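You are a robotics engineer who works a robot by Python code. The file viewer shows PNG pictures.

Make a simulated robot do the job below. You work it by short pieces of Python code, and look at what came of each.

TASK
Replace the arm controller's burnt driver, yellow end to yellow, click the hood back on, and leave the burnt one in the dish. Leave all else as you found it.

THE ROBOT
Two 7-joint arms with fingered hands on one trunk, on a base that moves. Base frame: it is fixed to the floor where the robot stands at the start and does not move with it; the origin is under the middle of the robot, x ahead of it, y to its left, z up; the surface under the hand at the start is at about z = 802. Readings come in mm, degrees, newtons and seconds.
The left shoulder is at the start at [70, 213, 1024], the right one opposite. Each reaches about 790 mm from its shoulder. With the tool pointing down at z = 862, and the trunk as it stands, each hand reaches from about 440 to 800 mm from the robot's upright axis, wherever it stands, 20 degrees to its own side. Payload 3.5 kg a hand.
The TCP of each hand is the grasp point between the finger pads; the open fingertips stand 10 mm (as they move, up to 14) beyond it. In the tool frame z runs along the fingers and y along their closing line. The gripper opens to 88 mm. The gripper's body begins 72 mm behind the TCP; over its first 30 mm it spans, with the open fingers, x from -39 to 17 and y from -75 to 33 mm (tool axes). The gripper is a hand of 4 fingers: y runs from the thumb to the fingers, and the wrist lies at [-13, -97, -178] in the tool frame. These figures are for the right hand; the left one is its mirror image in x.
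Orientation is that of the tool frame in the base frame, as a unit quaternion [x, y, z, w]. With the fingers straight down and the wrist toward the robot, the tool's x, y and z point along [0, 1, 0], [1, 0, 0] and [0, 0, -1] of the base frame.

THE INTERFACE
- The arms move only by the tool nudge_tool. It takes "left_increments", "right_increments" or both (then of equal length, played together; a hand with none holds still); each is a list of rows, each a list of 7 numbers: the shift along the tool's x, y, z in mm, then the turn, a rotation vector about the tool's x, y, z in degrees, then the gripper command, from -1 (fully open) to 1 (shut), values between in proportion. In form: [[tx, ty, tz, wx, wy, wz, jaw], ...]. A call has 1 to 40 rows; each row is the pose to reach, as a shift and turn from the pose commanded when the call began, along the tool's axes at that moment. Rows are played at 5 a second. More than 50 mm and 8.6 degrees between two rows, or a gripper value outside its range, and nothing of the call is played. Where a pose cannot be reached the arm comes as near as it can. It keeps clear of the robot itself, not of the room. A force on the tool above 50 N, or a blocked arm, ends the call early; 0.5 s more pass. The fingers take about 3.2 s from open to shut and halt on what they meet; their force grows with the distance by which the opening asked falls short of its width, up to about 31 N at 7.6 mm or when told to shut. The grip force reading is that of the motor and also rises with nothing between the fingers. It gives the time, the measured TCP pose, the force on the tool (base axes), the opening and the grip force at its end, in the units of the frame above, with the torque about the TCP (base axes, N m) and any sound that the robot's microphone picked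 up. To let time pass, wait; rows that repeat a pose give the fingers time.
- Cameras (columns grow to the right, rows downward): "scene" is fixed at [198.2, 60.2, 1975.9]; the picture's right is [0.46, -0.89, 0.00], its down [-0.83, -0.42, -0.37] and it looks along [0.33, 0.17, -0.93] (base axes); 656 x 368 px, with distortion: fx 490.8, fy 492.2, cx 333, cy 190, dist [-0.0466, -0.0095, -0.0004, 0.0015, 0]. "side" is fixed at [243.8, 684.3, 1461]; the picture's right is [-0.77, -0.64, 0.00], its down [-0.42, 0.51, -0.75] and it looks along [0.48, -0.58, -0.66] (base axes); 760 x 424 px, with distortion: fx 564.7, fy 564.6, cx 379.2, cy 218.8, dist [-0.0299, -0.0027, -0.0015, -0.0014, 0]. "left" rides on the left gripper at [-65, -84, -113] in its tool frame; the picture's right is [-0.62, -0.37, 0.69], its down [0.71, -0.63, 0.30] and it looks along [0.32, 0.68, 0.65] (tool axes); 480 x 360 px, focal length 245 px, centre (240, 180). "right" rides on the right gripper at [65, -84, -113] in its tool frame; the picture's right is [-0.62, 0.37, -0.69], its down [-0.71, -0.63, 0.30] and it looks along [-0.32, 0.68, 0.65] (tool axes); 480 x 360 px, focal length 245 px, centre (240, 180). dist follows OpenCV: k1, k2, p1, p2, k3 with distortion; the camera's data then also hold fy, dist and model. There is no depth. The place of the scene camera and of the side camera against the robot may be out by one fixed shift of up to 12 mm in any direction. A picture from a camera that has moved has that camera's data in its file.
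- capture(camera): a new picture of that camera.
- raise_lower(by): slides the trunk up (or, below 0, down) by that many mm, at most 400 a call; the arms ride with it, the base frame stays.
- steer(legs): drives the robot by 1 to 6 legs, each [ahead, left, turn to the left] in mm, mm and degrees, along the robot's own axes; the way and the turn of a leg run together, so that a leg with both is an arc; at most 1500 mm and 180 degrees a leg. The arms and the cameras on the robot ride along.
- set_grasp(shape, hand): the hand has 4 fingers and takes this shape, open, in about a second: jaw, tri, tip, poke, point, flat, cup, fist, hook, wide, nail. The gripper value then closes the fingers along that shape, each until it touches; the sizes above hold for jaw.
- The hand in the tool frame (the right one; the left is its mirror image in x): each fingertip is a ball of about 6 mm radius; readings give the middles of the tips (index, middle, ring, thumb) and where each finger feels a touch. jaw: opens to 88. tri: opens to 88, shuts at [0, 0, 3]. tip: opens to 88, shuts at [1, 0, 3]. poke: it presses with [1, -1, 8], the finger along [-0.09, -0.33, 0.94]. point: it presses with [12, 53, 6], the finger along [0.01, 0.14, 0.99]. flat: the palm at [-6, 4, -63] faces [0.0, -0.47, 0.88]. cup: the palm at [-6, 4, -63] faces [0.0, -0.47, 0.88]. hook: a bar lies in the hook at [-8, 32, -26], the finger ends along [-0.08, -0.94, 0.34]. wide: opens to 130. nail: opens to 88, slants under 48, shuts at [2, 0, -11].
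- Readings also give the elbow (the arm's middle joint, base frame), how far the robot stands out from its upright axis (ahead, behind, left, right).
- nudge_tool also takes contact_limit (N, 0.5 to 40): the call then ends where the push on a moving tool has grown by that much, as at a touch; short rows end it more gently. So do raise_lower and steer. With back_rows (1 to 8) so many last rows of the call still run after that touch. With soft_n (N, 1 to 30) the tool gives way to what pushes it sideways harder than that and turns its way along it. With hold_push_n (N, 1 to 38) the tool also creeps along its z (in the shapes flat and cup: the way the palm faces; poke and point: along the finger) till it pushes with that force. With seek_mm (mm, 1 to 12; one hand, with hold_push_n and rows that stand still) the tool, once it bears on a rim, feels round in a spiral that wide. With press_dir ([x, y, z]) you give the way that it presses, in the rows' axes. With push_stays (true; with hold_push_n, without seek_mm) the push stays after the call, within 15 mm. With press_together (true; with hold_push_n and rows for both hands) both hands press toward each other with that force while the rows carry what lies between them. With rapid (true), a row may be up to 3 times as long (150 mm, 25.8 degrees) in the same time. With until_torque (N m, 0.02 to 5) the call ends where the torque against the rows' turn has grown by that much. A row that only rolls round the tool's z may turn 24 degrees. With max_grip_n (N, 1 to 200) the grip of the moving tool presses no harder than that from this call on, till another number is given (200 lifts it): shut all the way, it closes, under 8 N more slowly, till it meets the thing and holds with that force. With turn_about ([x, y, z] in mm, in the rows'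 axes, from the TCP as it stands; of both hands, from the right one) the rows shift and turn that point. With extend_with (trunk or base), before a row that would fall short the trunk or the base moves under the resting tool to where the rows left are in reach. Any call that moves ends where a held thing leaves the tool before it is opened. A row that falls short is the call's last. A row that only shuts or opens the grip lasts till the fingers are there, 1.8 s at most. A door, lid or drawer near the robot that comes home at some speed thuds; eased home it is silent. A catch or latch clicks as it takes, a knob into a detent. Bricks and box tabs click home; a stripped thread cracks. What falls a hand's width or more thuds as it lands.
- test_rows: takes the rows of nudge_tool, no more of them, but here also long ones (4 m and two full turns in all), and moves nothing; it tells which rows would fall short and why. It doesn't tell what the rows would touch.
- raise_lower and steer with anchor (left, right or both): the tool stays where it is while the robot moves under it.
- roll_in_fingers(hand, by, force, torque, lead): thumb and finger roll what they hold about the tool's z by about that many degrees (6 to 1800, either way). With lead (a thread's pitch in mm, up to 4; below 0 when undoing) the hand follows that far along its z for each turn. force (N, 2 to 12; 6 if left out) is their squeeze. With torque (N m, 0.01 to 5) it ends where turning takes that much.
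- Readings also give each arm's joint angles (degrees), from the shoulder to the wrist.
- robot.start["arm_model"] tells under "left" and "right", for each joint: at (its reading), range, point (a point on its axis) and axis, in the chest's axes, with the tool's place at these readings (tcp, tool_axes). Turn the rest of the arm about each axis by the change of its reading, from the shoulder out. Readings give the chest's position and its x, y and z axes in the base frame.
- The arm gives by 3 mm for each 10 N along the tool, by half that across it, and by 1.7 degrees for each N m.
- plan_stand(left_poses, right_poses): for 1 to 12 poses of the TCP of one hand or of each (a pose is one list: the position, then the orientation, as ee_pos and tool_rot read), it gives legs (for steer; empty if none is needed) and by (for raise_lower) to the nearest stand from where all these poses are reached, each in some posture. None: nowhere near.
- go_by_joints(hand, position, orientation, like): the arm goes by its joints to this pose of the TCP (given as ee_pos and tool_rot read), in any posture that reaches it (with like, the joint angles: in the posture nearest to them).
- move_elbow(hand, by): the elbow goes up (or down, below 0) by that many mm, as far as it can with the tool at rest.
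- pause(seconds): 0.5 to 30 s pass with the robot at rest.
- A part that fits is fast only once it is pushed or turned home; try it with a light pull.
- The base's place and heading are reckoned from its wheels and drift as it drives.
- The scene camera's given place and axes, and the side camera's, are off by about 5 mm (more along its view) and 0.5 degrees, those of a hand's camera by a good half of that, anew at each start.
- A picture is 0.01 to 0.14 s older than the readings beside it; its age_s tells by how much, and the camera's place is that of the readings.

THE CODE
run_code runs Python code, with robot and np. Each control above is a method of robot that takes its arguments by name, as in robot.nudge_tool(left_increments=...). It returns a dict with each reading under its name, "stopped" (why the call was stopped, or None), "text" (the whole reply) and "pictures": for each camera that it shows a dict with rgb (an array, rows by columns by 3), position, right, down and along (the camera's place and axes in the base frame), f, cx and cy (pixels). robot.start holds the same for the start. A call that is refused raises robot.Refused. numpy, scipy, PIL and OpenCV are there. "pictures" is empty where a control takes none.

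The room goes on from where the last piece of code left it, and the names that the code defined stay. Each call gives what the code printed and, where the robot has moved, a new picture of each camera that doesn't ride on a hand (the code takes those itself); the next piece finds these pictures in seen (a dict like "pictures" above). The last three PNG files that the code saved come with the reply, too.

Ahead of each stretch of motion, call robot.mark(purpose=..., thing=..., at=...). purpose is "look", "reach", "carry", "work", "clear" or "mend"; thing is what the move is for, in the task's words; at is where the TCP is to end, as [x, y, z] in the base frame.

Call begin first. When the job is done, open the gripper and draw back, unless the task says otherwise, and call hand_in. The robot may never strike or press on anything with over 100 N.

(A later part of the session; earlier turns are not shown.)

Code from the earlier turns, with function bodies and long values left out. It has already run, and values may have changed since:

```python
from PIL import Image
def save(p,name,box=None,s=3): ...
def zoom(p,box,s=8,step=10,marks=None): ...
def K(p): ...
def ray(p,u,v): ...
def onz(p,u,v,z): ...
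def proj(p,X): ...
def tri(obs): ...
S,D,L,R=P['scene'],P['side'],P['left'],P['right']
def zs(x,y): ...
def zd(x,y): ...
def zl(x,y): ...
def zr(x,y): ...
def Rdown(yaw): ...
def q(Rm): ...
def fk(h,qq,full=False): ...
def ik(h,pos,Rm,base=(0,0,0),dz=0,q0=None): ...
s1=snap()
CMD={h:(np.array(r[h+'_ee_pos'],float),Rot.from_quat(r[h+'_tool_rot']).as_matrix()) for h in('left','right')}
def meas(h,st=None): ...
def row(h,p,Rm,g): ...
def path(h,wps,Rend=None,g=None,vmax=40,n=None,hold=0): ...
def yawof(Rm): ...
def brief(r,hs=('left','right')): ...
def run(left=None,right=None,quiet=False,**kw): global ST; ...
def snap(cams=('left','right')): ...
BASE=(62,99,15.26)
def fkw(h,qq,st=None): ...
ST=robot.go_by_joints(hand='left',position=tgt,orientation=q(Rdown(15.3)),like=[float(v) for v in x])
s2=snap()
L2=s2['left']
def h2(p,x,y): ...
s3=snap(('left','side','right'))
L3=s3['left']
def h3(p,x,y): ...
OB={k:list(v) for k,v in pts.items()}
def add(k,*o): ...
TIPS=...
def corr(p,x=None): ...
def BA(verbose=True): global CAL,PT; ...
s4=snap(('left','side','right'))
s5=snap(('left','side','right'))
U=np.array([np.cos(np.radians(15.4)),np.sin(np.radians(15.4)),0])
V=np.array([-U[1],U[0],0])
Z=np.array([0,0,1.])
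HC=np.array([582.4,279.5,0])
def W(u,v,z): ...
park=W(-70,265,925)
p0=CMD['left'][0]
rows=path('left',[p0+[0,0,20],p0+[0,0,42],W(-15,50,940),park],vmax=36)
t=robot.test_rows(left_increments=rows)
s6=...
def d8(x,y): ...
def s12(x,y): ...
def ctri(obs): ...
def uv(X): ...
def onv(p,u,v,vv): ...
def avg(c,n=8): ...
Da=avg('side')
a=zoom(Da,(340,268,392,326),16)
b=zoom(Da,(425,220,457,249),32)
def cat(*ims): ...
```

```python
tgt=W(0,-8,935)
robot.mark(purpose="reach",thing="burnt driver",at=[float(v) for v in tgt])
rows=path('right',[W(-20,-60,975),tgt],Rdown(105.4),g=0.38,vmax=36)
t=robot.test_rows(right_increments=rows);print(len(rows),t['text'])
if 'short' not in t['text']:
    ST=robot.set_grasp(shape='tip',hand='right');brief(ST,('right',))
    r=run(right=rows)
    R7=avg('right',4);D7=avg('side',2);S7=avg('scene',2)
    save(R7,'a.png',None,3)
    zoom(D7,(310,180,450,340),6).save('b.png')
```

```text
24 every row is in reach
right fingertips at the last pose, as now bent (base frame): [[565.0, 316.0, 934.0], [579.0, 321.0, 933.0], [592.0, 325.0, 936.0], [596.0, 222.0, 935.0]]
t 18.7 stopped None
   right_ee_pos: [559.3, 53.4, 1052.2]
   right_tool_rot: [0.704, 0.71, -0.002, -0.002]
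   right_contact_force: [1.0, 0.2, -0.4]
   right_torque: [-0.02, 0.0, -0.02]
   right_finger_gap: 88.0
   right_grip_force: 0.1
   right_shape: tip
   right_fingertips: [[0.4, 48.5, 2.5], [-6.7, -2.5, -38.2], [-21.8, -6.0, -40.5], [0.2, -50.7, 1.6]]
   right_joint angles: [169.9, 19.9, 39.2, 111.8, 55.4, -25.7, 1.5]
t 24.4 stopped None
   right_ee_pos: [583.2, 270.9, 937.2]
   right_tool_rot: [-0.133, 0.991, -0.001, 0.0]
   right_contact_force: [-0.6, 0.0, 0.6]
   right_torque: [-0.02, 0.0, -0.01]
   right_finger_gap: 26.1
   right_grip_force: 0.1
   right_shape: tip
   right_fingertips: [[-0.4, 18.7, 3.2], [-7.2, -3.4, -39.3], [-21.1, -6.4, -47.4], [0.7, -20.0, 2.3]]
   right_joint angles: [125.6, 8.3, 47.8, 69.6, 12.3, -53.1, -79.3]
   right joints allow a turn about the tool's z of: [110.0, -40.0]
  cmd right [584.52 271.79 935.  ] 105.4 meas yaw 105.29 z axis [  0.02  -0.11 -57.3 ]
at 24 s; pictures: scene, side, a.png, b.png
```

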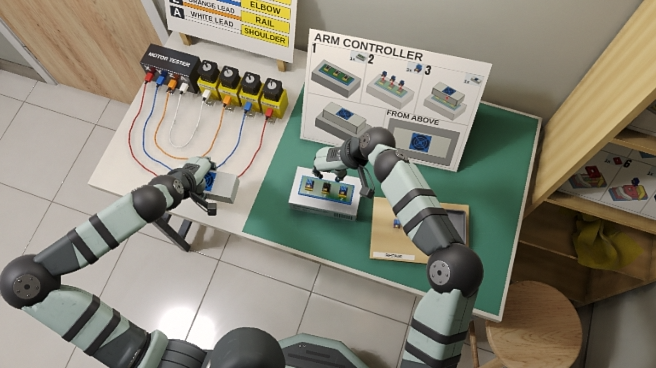

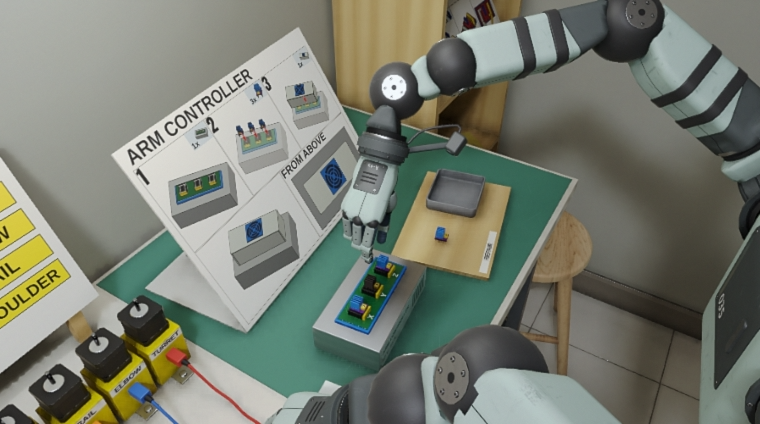

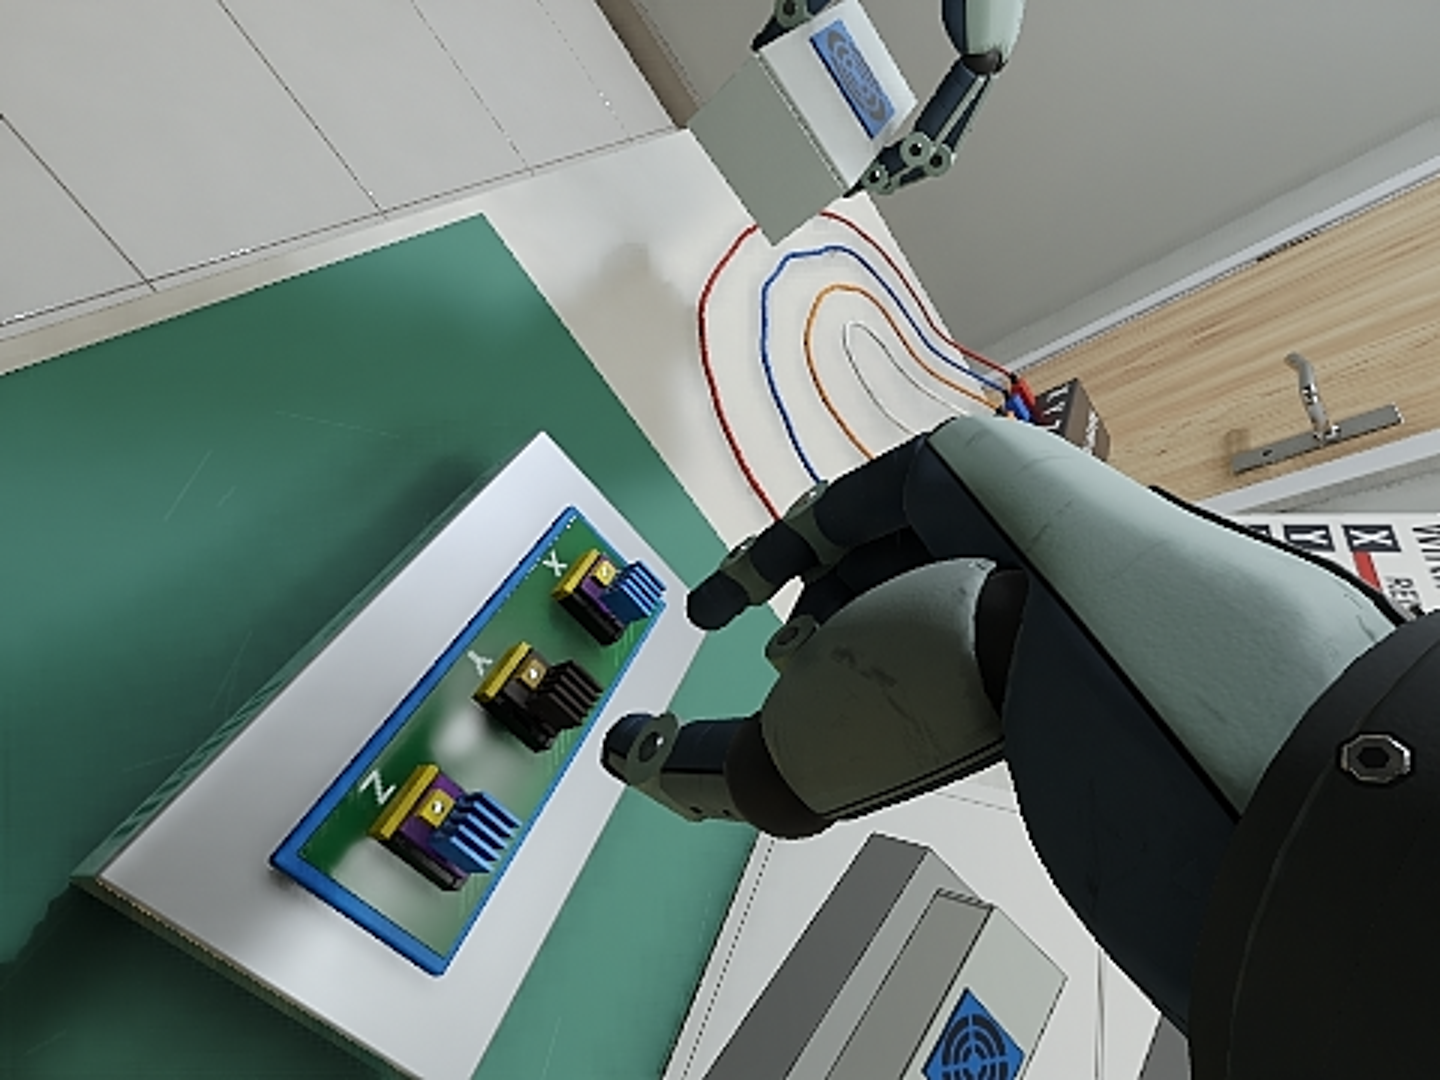

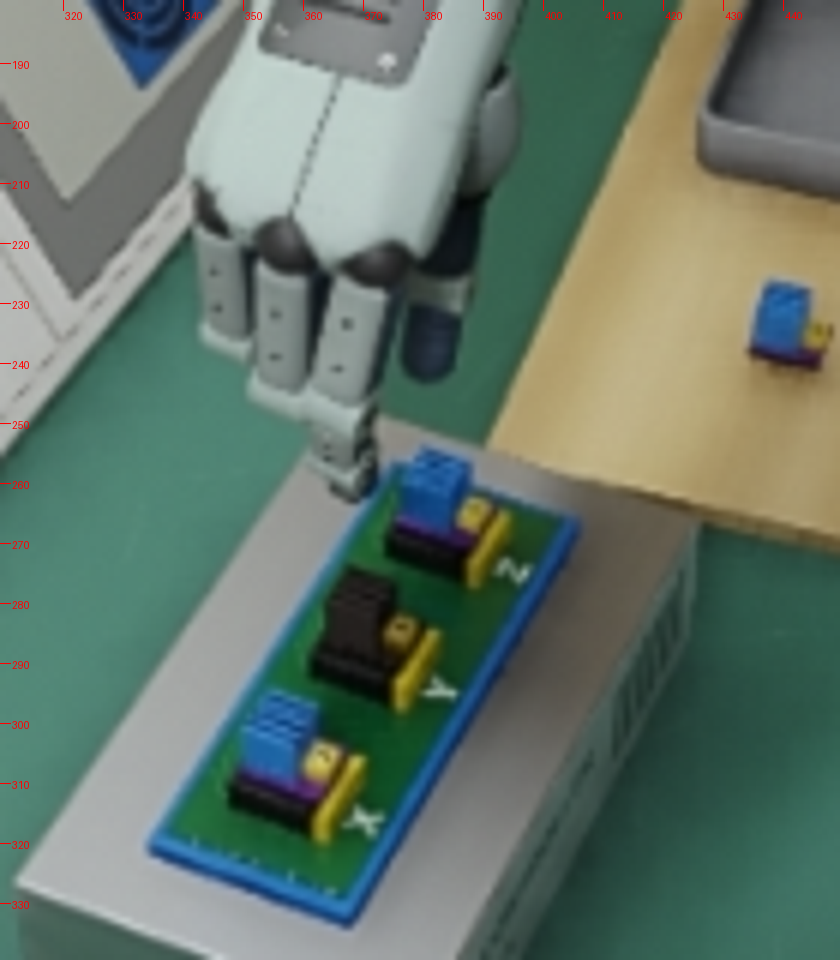

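```python
def gam(p,g=0.6): return 255*(np.array(p['rgb'],float)/255)**g
zoom(gam(R7,0.7),(115,175,260,305),10).save('a.png')
zoom(R7,(10,130,260,360),5).save('b.png')
zoom(S7,(300,130,420,240),10).save('c.png')
```

```text
at 24 s; pictures: a.png, b.png, c.png
```

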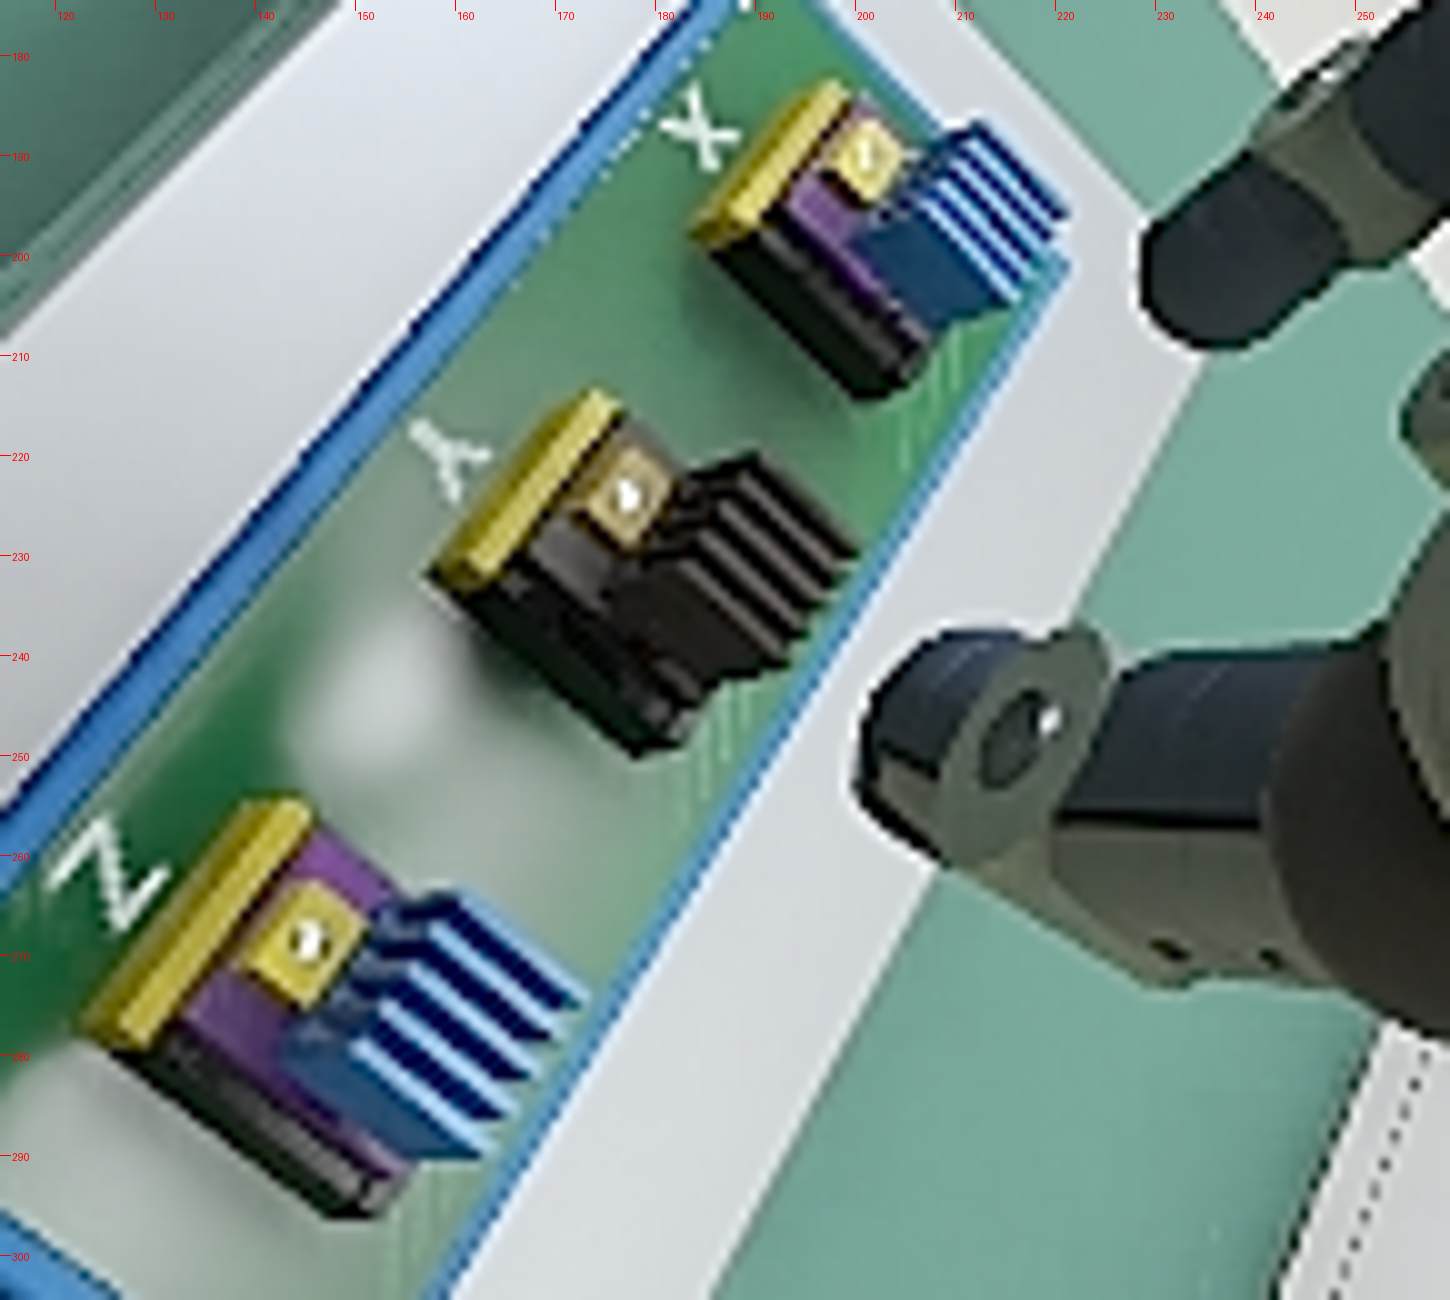

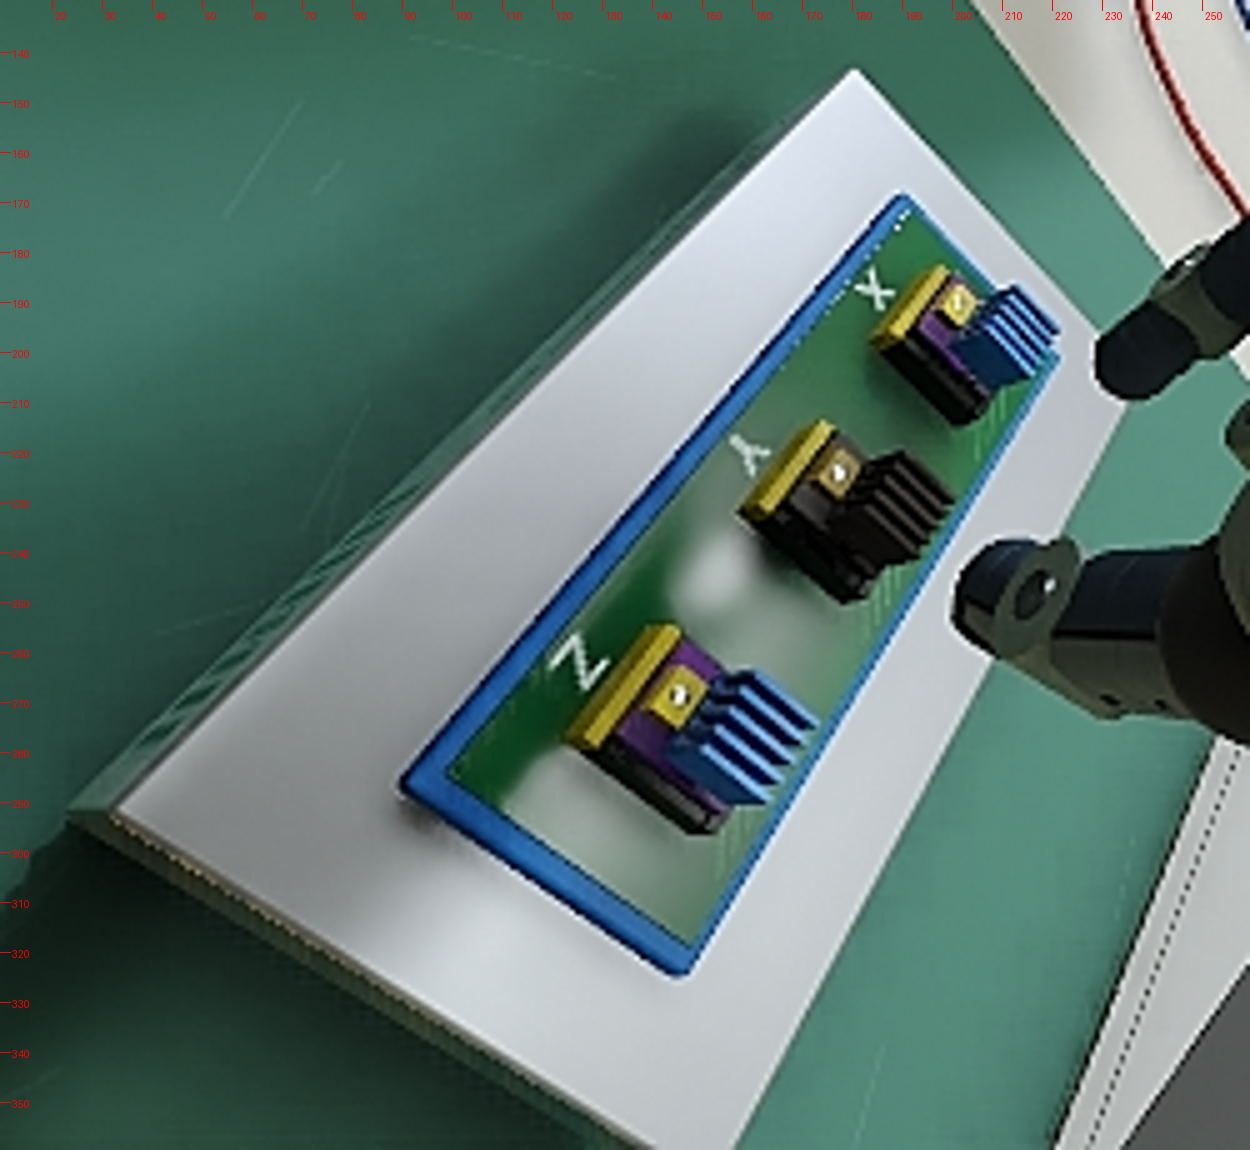

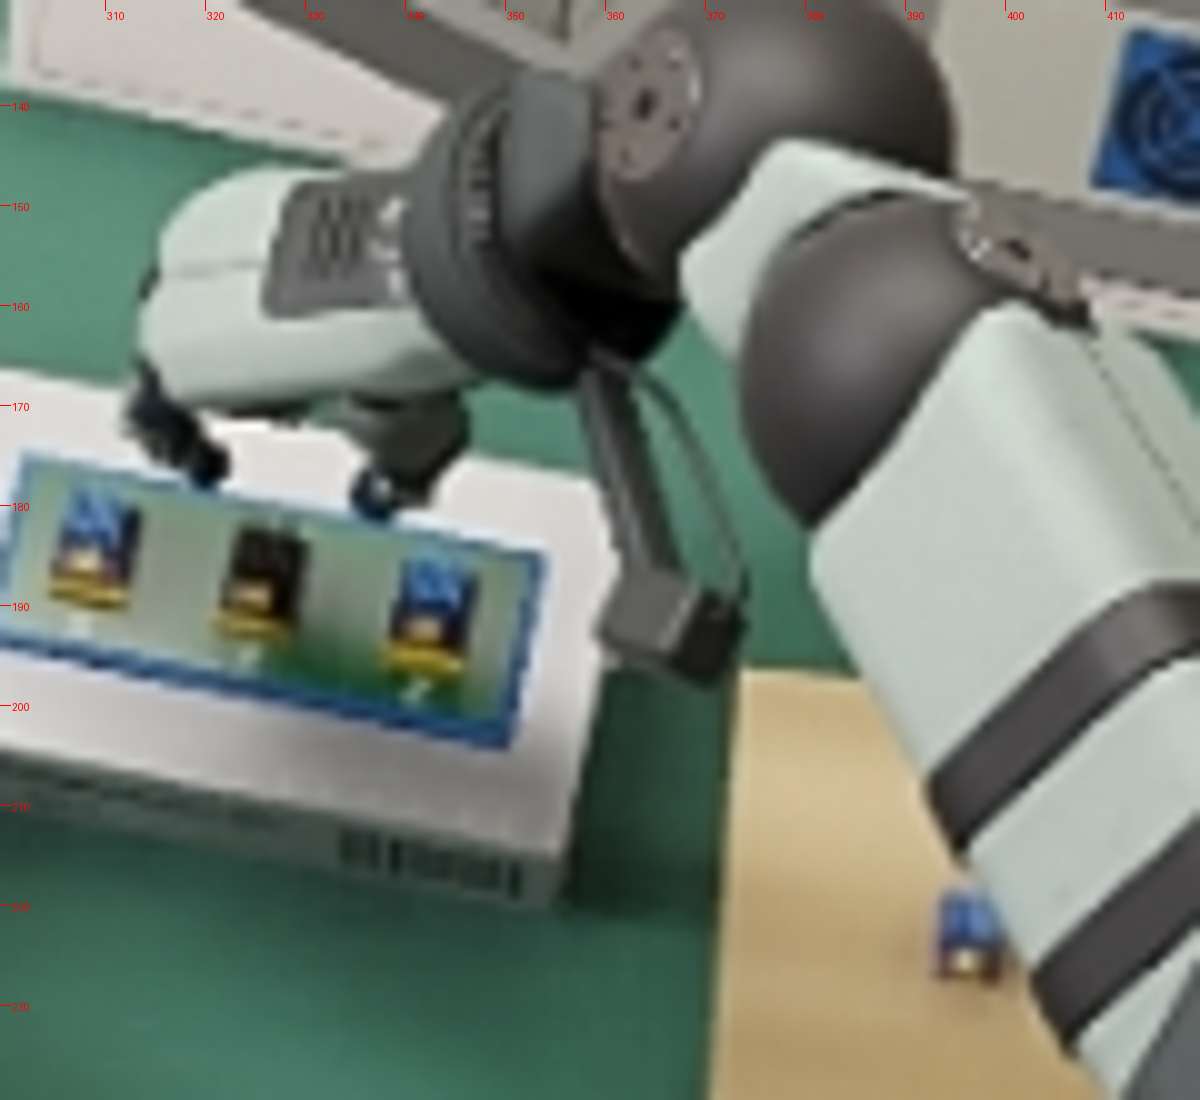

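```python
def ZZ(p,box,s): return lambda x,y:(p,box[0]+x/s-.5,box[1]+y/s-.5)
a7=ZZ(R7,(115,175),10);b7=ZZ(R7,(10,130),5);d16=ZZ(D,(340,268),16)
add('potX',a7(868,154));add('potY',a7(629,494));add('potZ',a7(309,941))
add('rim_nearL',b7(905,192));add('rim_nearR',b7(408,783));add('rim_farR',b7(686,978));add('rim_farL',b7(1062,356))
add('base_top_nearL',b7(855,68));add('base_top_nearR',b7(114,811))
OB['hood_top_nearL']=[o for o in OB['hood_top_nearL'] if o[0] is not L2]
add('hsX_nearL',a7(979,119),d16(303,577));add('hsX_farL',a7(1075,209),d16(160,540));add('hsX_farR',a7(1012,303),d16(243,428));add('hsX_nearR',a7(913,208),d16(375,470))
add('hsY_nearL',a7(756,450));add('hsY_farL',a7(862,552),d16(383,197));add('hsY_farR',a7(787,668),d16(452,96));add('hsY_nearR',a7(678,560),d16(582,135))
TIPS+=[(R7,R7['st'],'right',0,a7(1215,272)[1:]),(D,R7['st'],'right',3,(310+428/6-.5,180+355/6-.5)),(S,R7['st'],'right',0,(320.2,175.6)),(S,R7['st'],'right',3,(337,179))]
BA(False);print(CAL[:24].reshape(4,6))
for k in PT:
    if k[:2] in('po','ri','hs','ba'): print(k,uv(PT[k]),[round(float(np.linalg.norm(proj(corr(p),PT[k])-[u,v])),1) for p,u,v in OB[k]])
def conz(o,z): return onz(corr(o[0]),o[1],o[2],z)
for z in(882,884):
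  for xy in [(756,450),(862,552),(787,668),(678,560),(463,885),(591,1003),(487,1162),(352,1046)]: print(z,uv(conz(a7(*xy),z)))
a,b=meas('right');print(uv(a),[proj(corr(R7),a+b@np.array(t)) for t in ST['right_fingertips']])
```

```text
[[ 3.01 10.49 -0.39  0.03 -0.29  0.22]
 [10.17  1.64  1.68 -0.18  0.03  0.32]
 [ 2.36  1.19 -2.21 -0.    0.03  0.51]
 [ 0.91  0.7  -5.54 -0.28 -0.    0.3 ]]
base_top_nearL [-50.23  84.76 848.5 ] [0.2, 0.2, 0.3, 0.2, 0.6]
base_top_nearR [-50.32 -83.98 848.07] [0.1, 0.3, 0.4, 0.4, 0.3, 0.1]
base_top_farL [ 48.74  84.3  849.27] [0.3, 0.1, 0.3]
base_bot_nearL [-50.24  84.24 805.92] [0.6, 0.1, 0.5]
base_top_farR [ 48.15 -84.3  848.45] [0.3, 0.2, 0.2, 0.0, 0.2]
potX [ -8.51  41.99 874.27] [0.2, 0.2, 0.2]
potY [ -8.24   0.12 873.8 ] [0.3, 0.4, 0.2]
potZ [ -8.47 -41.99 873.63] [0.1, 0.3, 0.1]
rim_nearL [-25.58  66.56 854.86] [0.1, 0.2, 0.1]
rim_nearR [-26.43 -65.88 854.82] [0.1, 0.1, 0.1]
rim_farL [ 24.63  66.91 854.64] [0.2, 0.2, 0.1]
rim_farR [ 24.96 -66.05 852.72] [0.1, 0.2, 0.1]
hsX_nearL [ -4.25  48.   882.32] [0.2, 0.2]
hsX_farL [  8.87  49.02 882.19] [0.1, 0.1]
hsX_farR [  8.12  35.44 882.48] [0.2, 0.4]
hsX_nearR [ -4.74  35.17 882.29] [0.2, 0.3]
hsY_farL [  8.81   6.43 881.54] [0.2, 0.3]
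hsY_farR [  8.26  -6.28 882.04] [0.2, 0.3]
hsY_nearR [ -4.8   -6.   882.64] [0.1, 0.1]
882 [ -4.31   6.26 882.  ]
882 [  8.76   6.15 882.  ]
882 [  8.44  -6.27 882.  ]
882 [ -4.59  -5.71 882.  ]
882 [ -4.33 -35.35 882.  ]
882 [  9.05 -36.1  882.  ]
882 [  8.59 -48.67 882.  ]
882 [ -4.49 -48.06 882.  ]
884 [ -5.06   5.08 884.  ]
884 [  7.86   4.96 884.  ]
884 [  7.54  -7.31 884.  ]
884 [ -5.34  -6.75 884.  ]
884 [ -5.08 -36.05 884.  ]
884 [  8.15 -36.79 884.  ]
884 [  7.69 -49.22 884.  ]
884 [ -5.24 -48.62 884.  ]
[ -1.51  -8.5  937.2 ] [array([237.07, 203.89]), array([283.53, 222.26]), array([309.38, 240.76]), array([212.69, 247.98])]
at 24 s; pictures: none, as the robot has not moved
```

```python
CMD['right']=(meas('right')[0],CMD['right'][1])
tgt=W(1.8,0.6,879.5)
robot.mark(purpose="reach",thing="burnt driver",at=[float(v) for v in tgt])
r=run(right=path('right',[W(1.8,0.6,903),tgt],vmax=14))
R8=avg('right',4);D8=avg('side',2);S8=avg('scene',2)
print(uv(meas('right')[0]))
zoom(gam(R8,0.7),(150,160,300,310),8).save('a.png')
cat(zoom(D8,(340,250,410,330),10),zoom(S8,(295,155,365,215),12)).save('b.png')
```

```text
t 26.4 stopped None
   right_ee_pos: [583.0, 280.2, 877.9]
   right_tool_rot: [-0.133, 0.991, -0.001, 0.0]
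   right_contact_force: [-1.0, -0.5, -0.1]
   right_torque: [-0.03, 0.02, -0.02]
   right_finger_gap: 26.1
   right_grip_force: 0.0
   right_shape: tip
   right_fingertips: [[-0.4, 18.7, 3.2], [-7.2, -3.4, -39.3], [-21.1, -6.4, -47.4], [0.7, -20.0, 2.3]]
   right_joint angles: [119.8, 6.8, 45.9, 70.2, 9.8, -47.2, -80.6]
   right joints allow a turn about the tool's z of: [120.0, -40.0]
  cmd right [583.98 280.56 879.5 ] 105.4 meas yaw 105.29 z axis [  0.02  -0.11 -57.3 ]
[  0.76   0.52 877.9 ]
at 26 s; pictures: scene, side, a.png, b.png
```

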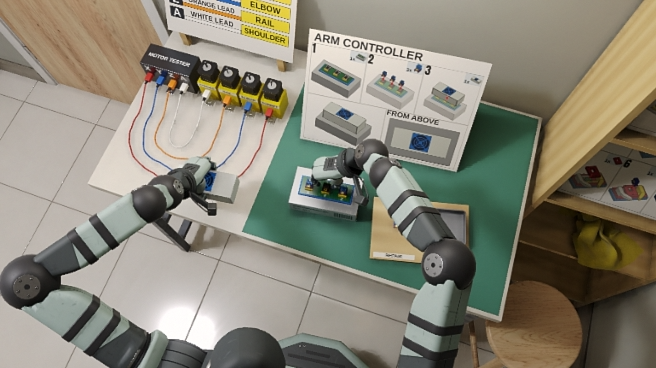

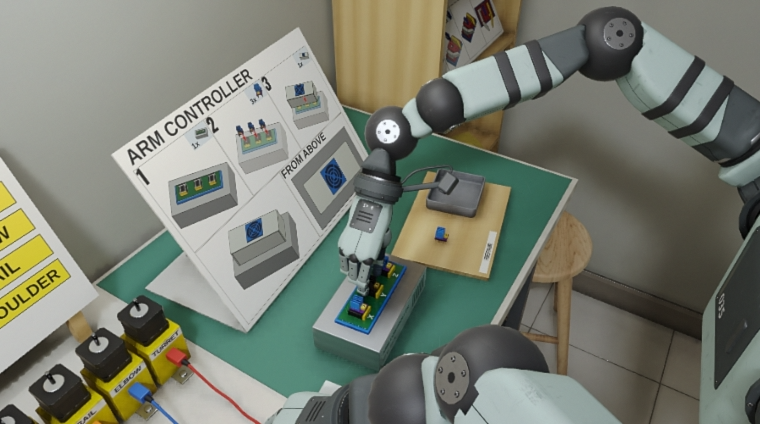

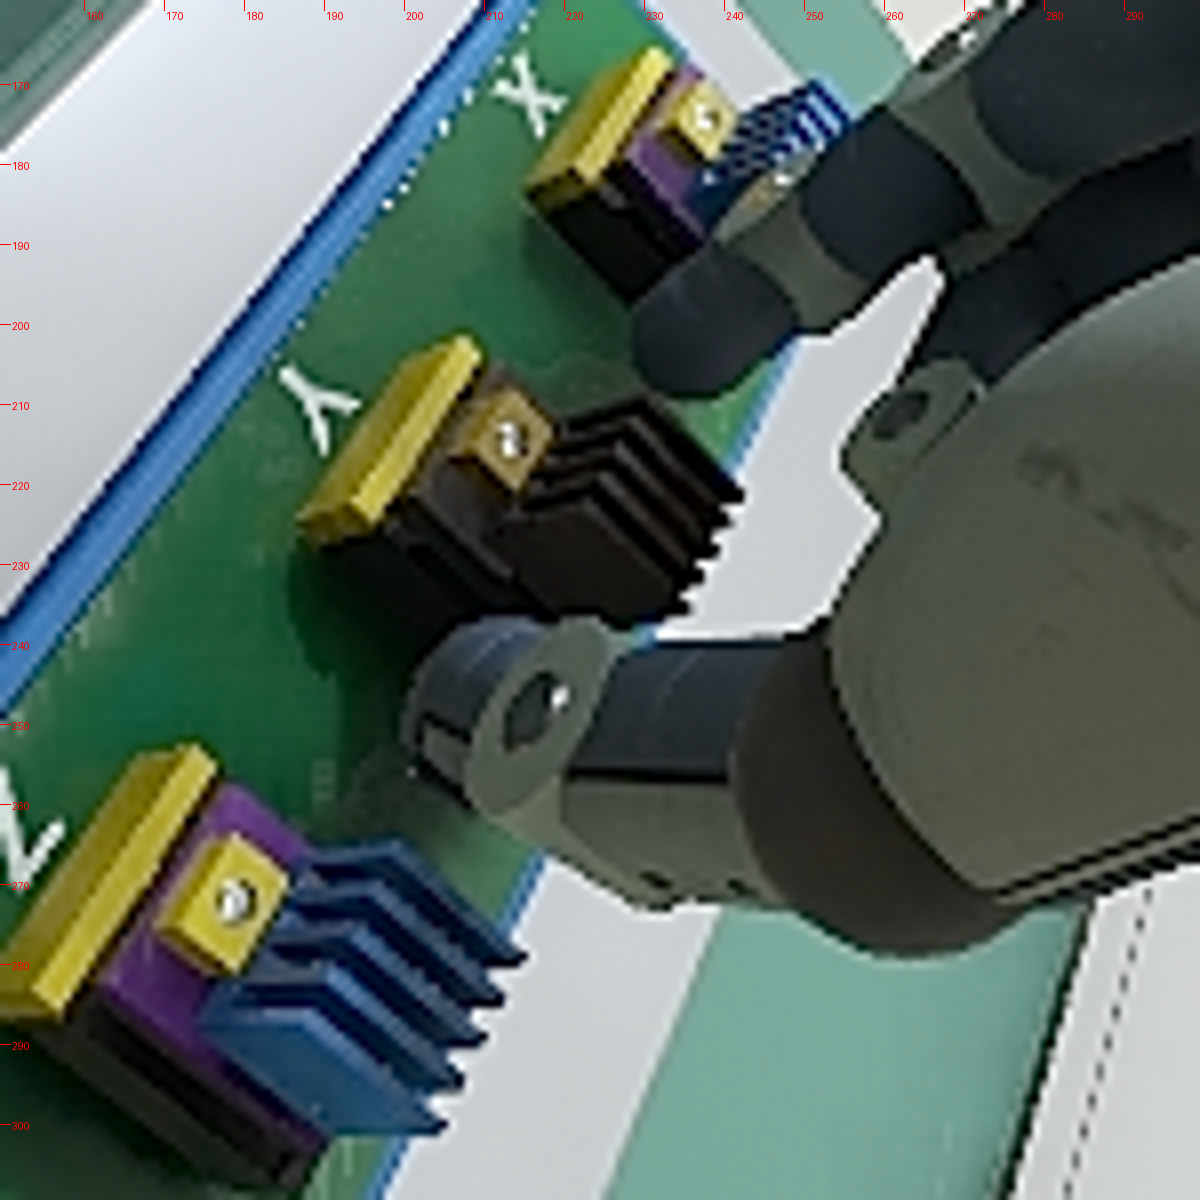

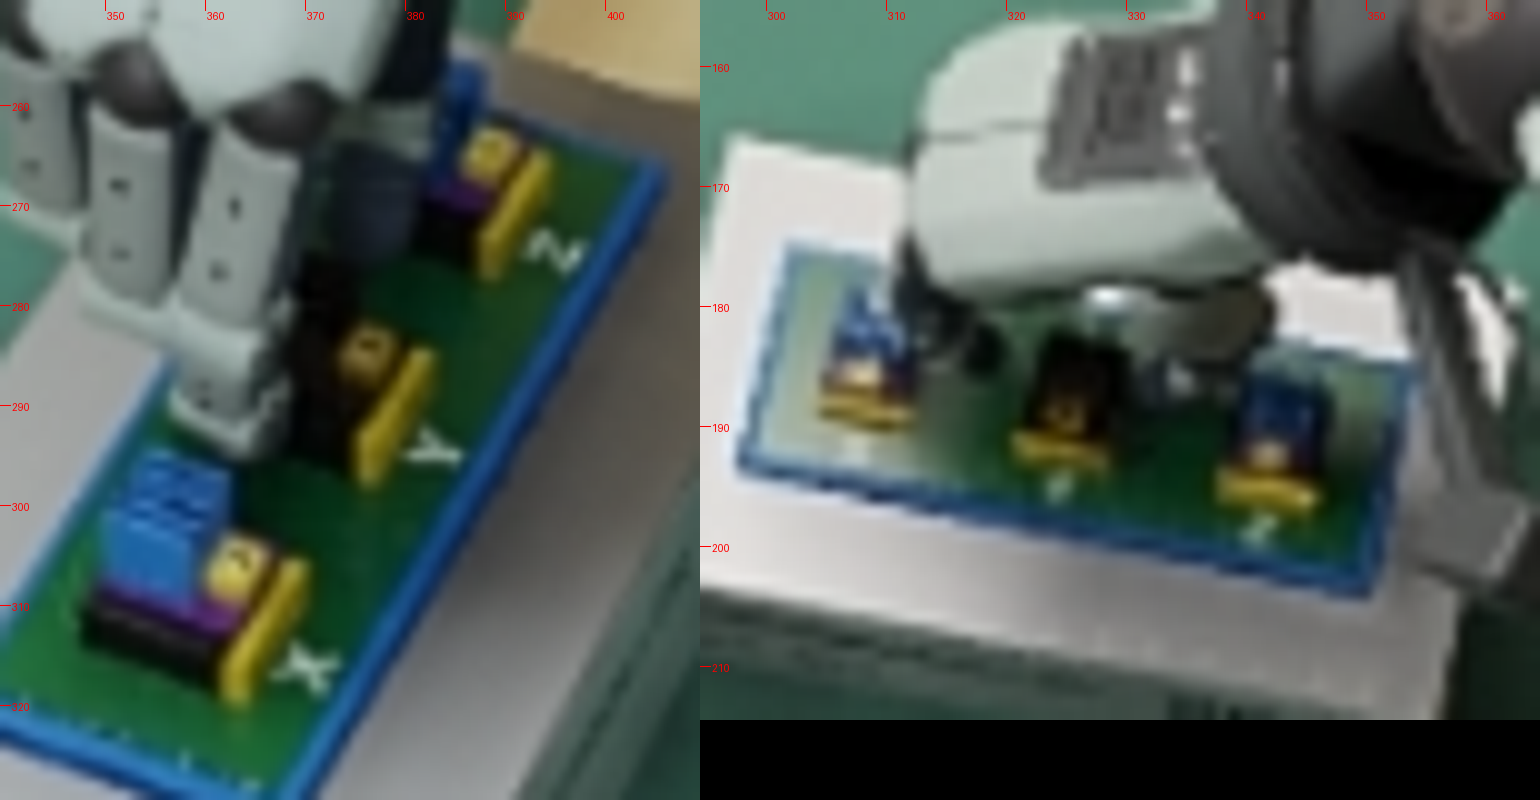

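```python
a8=ZZ(R8,(150,160),8)
n8={'potX':a8(704,118),'potY':a8(508,438),'potZ':a8(235,902),'hsY_nearL':a8(643,392),'hsY_farL':a8(748,495),'hsY_farR':a8(690,612),'hsY_nearR':a8(577,500),'hsX_nearL':a8(820,76)}
for k,o in n8.items(): print(k,proj(corr(R8),PT[k])-o[1:]);add(k,o)
add('hsZ_nearL',a7(463,885),a8(398,835));add('hsZ_farL',a7(591,1003),a8(530,958));add('hsZ_farR',a7(487,1162),a8(446,1135));add('hsZ_nearR',a7(352,1046),a8(302,1014))
BA(False);print(CAL[:24].reshape(4,6))
a,b=meas('right')
for k in PT:
    if k[:3] in('pot','hsY','hsZ'): print(k,uv(PT[k]),b.T@(PT[k]-a),[round(float(np.linalg.norm(proj(corr(p),PT[k])-[u,v])),1) for p,u,v in OB[k]])
print(b.T@(R8['position']-a), meas('right',R7['st'])[1].T@(R7['position']-meas('right',R7['st'])[0]))
```

```text
potX [-0.57 -0.15]
potY [-0.5   0.59]
potZ [-1.95  0.67]
Traceback (most recent call last):
  File "code21", line 4, in <module>
    for k,o in n8.items(): print(k,proj(corr(R8),PT[k])-o[1:]);add(k,o)
                                                 ~~^^^
KeyError: 'hsY_nearL'
at 26 s; pictures: none, as the robot has not moved
```

```python
for k,o in n8.items():
    if k[:2]=='hs': add(k,o)
add('hsZ_nearL',a7(463,885),a8(398,835));add('hsZ_farL',a7(591,1003),a8(530,958));add('hsZ_farR',a7(487,1162),a8(446,1135));add('hsZ_nearR',a7(352,1046),a8(302,1014))
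BA(False);print(CAL[:24].reshape(4,6))
a,b=meas('right')
for k in PT:
    if k[:3] in('pot','hsY','hsZ'): print(k,uv(PT[k]),b.T@(PT[k]-a),[round(float(np.linalg.norm(proj(corr(p),PT[k])-[u,v])),1) for p,u,v in OB[k]])
print(b.T@(R8['position']-a), meas('right',R7['st'])[1].T@(R7['position']-meas('right',R7['st'])[0]))
```

```text
[[ 3.29 11.71 -0.29  0.1  -0.28  0.17]
 [10.74  3.13  1.51 -0.02  0.02  0.38]
 [ 2.15  0.79 -2.74  0.03  0.03  0.48]
 [-0.82  2.58 -5.65  0.03  0.35  0.42]]
potX [ -8.21  41.11 874.21] [ 9.06 40.59  3.61] [0.2, 0.4, 0.4, 0.3]
potY [ -8.27  -0.72 873.78] [ 9.03 -1.24  4.13] [0.4, 0.6, 0.2, 0.1]
potZ [ -8.46 -42.7  874.26] [  9.14 -43.23   3.73] [0.1, 0.4, 0.6, 0.3]
hsY_nearL [ -5.19   4.   884.27] [ 5.96  3.46 -6.37] [0.1, 0.0]
hsY_farL [  8.78   5.67 882.33] [-8.    5.17 -4.44] [0.6, 0.4, 0.7]
hsY_farR [  8.21  -7.09 882.83] [-7.46 -7.6  -4.92] [0.6, 0.4, 0.7]
hsY_nearR [ -4.91  -6.87 882.79] [ 5.66 -7.4  -4.88] [0.2, 0.3, 0.1]
hsZ_nearL [ -5.83 -37.07 885.1 ] [  6.52 -37.62  -7.13] [0.4, 0.3]
hsZ_farL [  6.58 -38.05 886.33] [ -5.89 -38.57  -8.35] [0.7, 0.4]
hsZ_farR [  5.24 -50.74 888.23] [ -4.57 -51.26 -10.23] [0.8, 0.4]
hsZ_nearR [ -6.49 -49.89 886.47] [  7.16 -50.43  -8.47] [0.4, 0.3]
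[  65.31  -83.56 -114.62] [  66.45  -83.56 -112.62]
at 26 s; pictures: none, as the robot has not moved
```

```python
CO={'left':np.array([-65,-84,-113.]),'right':np.array([65,-84,-113.])}
def tcp_cam(p):
    a,b=meas(p['cam'],p['st']);return np.array(p['position'])-b@CO[p['cam']]
for p,c in [(L2,[575,300,985]),(L3,[585.5,276,872]),(s4['left'],[584.05,275.6,872]),(s5['left'],[584.05,275.6,884]),(s6['left'],park),(R7,W(0,-8,935)),(R8,W(0,-8,935)+[.78,9.66,-57.7])]:
    a,b=meas(p['cam'],p['st']);print(p['cam'],'read-cmd',a-c,'cam-cmd',tcp_cam(p)-c,b.T@p['along']*100)
for s in [s1,s2,s3,s4,s5,s6]:
    p=s['right'];print(p['position'],p['st']['right_ee_pos'],p['st']['chest position'])
for i in range(3): print(robot.capture(camera='right')['pictures']['right']['position'])
```

```text
left read-cmd [ 0.2  0.2 -0.4] cam-cmd [0.97 0.83 1.13] [32.28 68.49 65.32]
left read-cmd [-0.6  1.1 -0.7] cam-cmd [0.94 1.01 1.44] [32.27 68.37 65.45]
left read-cmd [ 0.05 -0.7  -0.5 ] cam-cmd [-0.26 -0.57  1.3 ] [32.55 68.58 65.11]
left read-cmd [ 1.75 -0.7   0.2 ] cam-cmd [ 0.73 -0.53  1.74] [32.32 68.43 65.37]
left read-cmd [ 0.66 -0.2  -0.3 ] cam-cmd [-0.03  0.52  0.71] [32.37 68.5  65.27]
right read-cmd [-1.32 -0.89  2.2 ] cam-cmd [-2.84 -0.85  1.82] [-32.58  68.31  65.37]
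right read-cmd [-2.3  -1.25  0.6 ] cam-cmd [-2.72 -0.91  2.22] [-32.56  68.4   65.28]
[ 474.4  117.8 1166.9] [559.1, 53.6, 1052.1] [64.1, 100.3, 1023.1]
[ 473.1  116.3 1166.4] [558.7, 52.0, 1053.2] [64.4, 99.2, 1024.6]
[ 473.1  116.2 1166.4] [558.7, 51.9, 1053.2] [64.6, 99.2, 1024.6]
[ 473.   116.1 1166.5] [558.6, 51.9, 1053.3] [64.3, 99.1, 1024.6]
[ 473.2  116.3 1166.4] [558.8, 52.0, 1053.2] [64.6, 99.2, 1024.6]
[ 471.3  118.4 1166.5] [559.3, 53.5, 1052.2] [62.9, 100.0, 1024.7]
[542.  182.6 992.7]
[542.  182.6 992.7]
[542.  182.6 992.7]
at 26 s; pictures: none, as the robot has not moved
```

```python
robot.mark(purpose="reach",thing="burnt driver",at=[float(v) for v in CMD['right'][0]])
r=run(right=[[0,0,0,0,0,0,1]]*3,max_grip_n=18)
R9=avg('right',4)
print(uv(meas('right')[0]))
zoom(gam(R9,0.7),(150,160,300,310),8).save('a.png')
```

```text
t 28.5 stopped None
   right_ee_pos: [583.3, 279.8, 877.8]
   right_tool_rot: [-0.132, 0.991, -0.001, 0.0]
   right_contact_force: [0.3, -2.2, 0.5]
   right_mean force: [0.08, -0.26, 0.19]
   right_torque: [0.0, 0.01, -0.03]
   right_finger_gap: 7.4
   right_grip_force: 17.9
   right_shape: tip
   right_fingertips: [[1.0, 9.3, 2.6], [-7.1, -3.4, -46.5], [-21.5, -6.0, -53.1], [-0.3, -9.9, 2.4]]
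   right_touch: [[0.8, 6.2, 2.9], -, -, [0.5, -7.0, 1.7]]
   right_joint angles: [119.9, 6.8, 45.9, 70.2, 9.8, -47.1, -80.6]
   right joints allow a turn about the tool's z of: [120.0, -40.0]
  cmd right [583.98 280.56 879.5 ] 105.4 meas yaw 105.17 z axis [  0.02  -0.11 -57.3 ]
[  0.95   0.05 877.8 ]
at 29 s; pictures: scene, side, a.png
```

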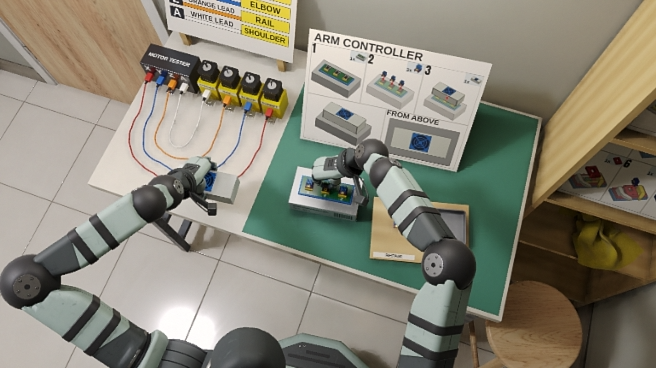

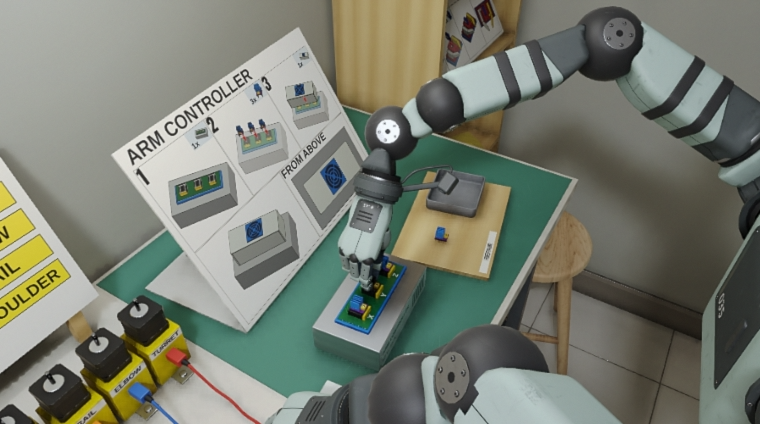

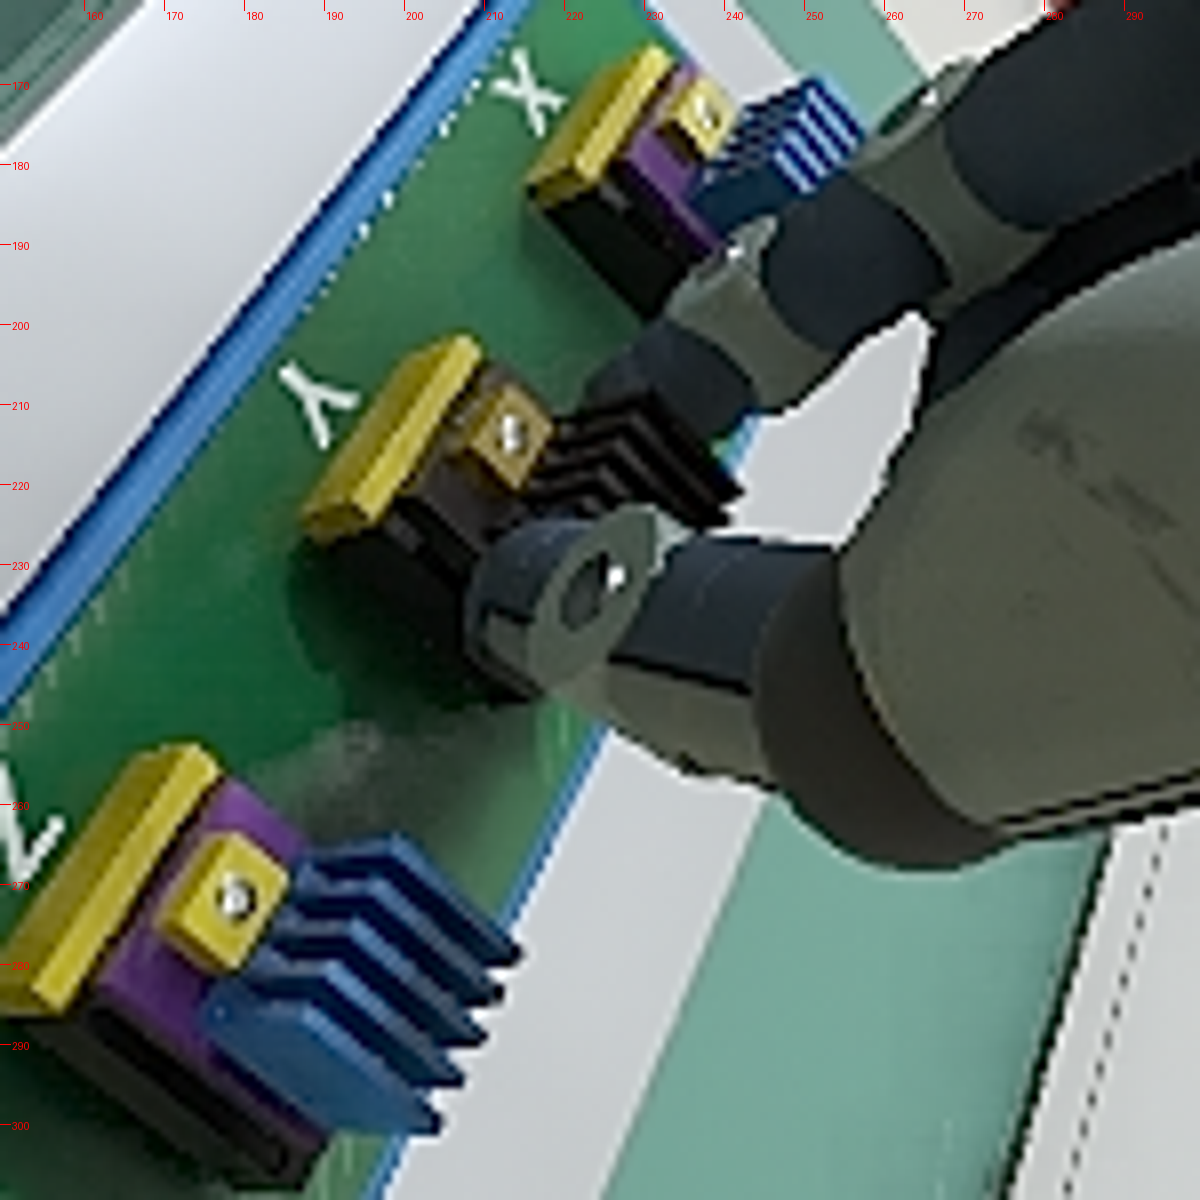

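```python
SOCK_CMD=CMD['right']
robot.mark(purpose="work",thing="burnt driver",at=[float(v) for v in CMD['right'][0]+[0,0,24]])
r=run(right=[[0,0,-z,0,0,0,1] for z in (1,2.5,4,6,9,13,17,21,24)],contact_limit=25)
R10=avg('right',4);D10=avg('side',2)
print(uv(meas('right')[0]))
zoom(gam(R10,0.7),(130,160,280,310),8).save('a.png')
zoom(D10,(330,240,420,340),8).save('b.png')
for xy in [(430,196),(440,170.5),(485,176),(476,209)]: print(conz((D,*xy),828))
for xy in [(166,206),(146,264),(213,226)]: print(conz((R,*xy),828))
print(ctri([(D,427.5,198),(R,166,206)]),ctri([(D,475.5,209.5),(R,147,264)]))
```

```text
t 30.7 stopped None
   right_ee_pos: [584.3, 278.6, 902.7]
   right_tool_rot: [-0.132, 0.991, 0.0, 0.001]
   right_contact_force: [0.0, 0.9, 0.5]
   right_torque: [-0.01, -0.02, -0.02]
   right_finger_gap: 7.4
   right_grip_force: 18.2
   right_shape: tip
   right_fingertips: [[1.0, 9.3, 2.6], [-7.1, -1.9, -48.9], [-21.2, -4.3, -55.0], [-0.3, -9.9, 2.4]]
   right_touch: [[0.8, 5.7, 2.7], -, -, [0.1, -6.6, 2.1]]
   right_joint angles: [122.1, 6.8, 46.4, 69.1, 10.1, -49.9, -79.4]
   right joints allow a turn about the tool's z of: [110.0, -40.0]
   heard: pop
  cmd right [583.98 280.56 903.5 ] 105.4 meas yaw 105.17 z axis [  0.11   0.02 -57.3 ]
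[  1.59  -1.37 902.7 ]
[661.41  24.9  828.  ]
[691.04 -48.39 828.  ]
[616.86 -86.97 828.  ]
[579.3   3.7 828. ]
[661.43  38.52 828.  ]
[577.43   9.77 828.  ]
[695.88 -49.4  828.  ]
(array([656.42,  40.46, 836.14]), [0.3, 0.3]) (array([576.83,  10.06, 832.38]), [0.0, 0.0])
at 31 s; pictures: scene, side, a.png, b.png
```

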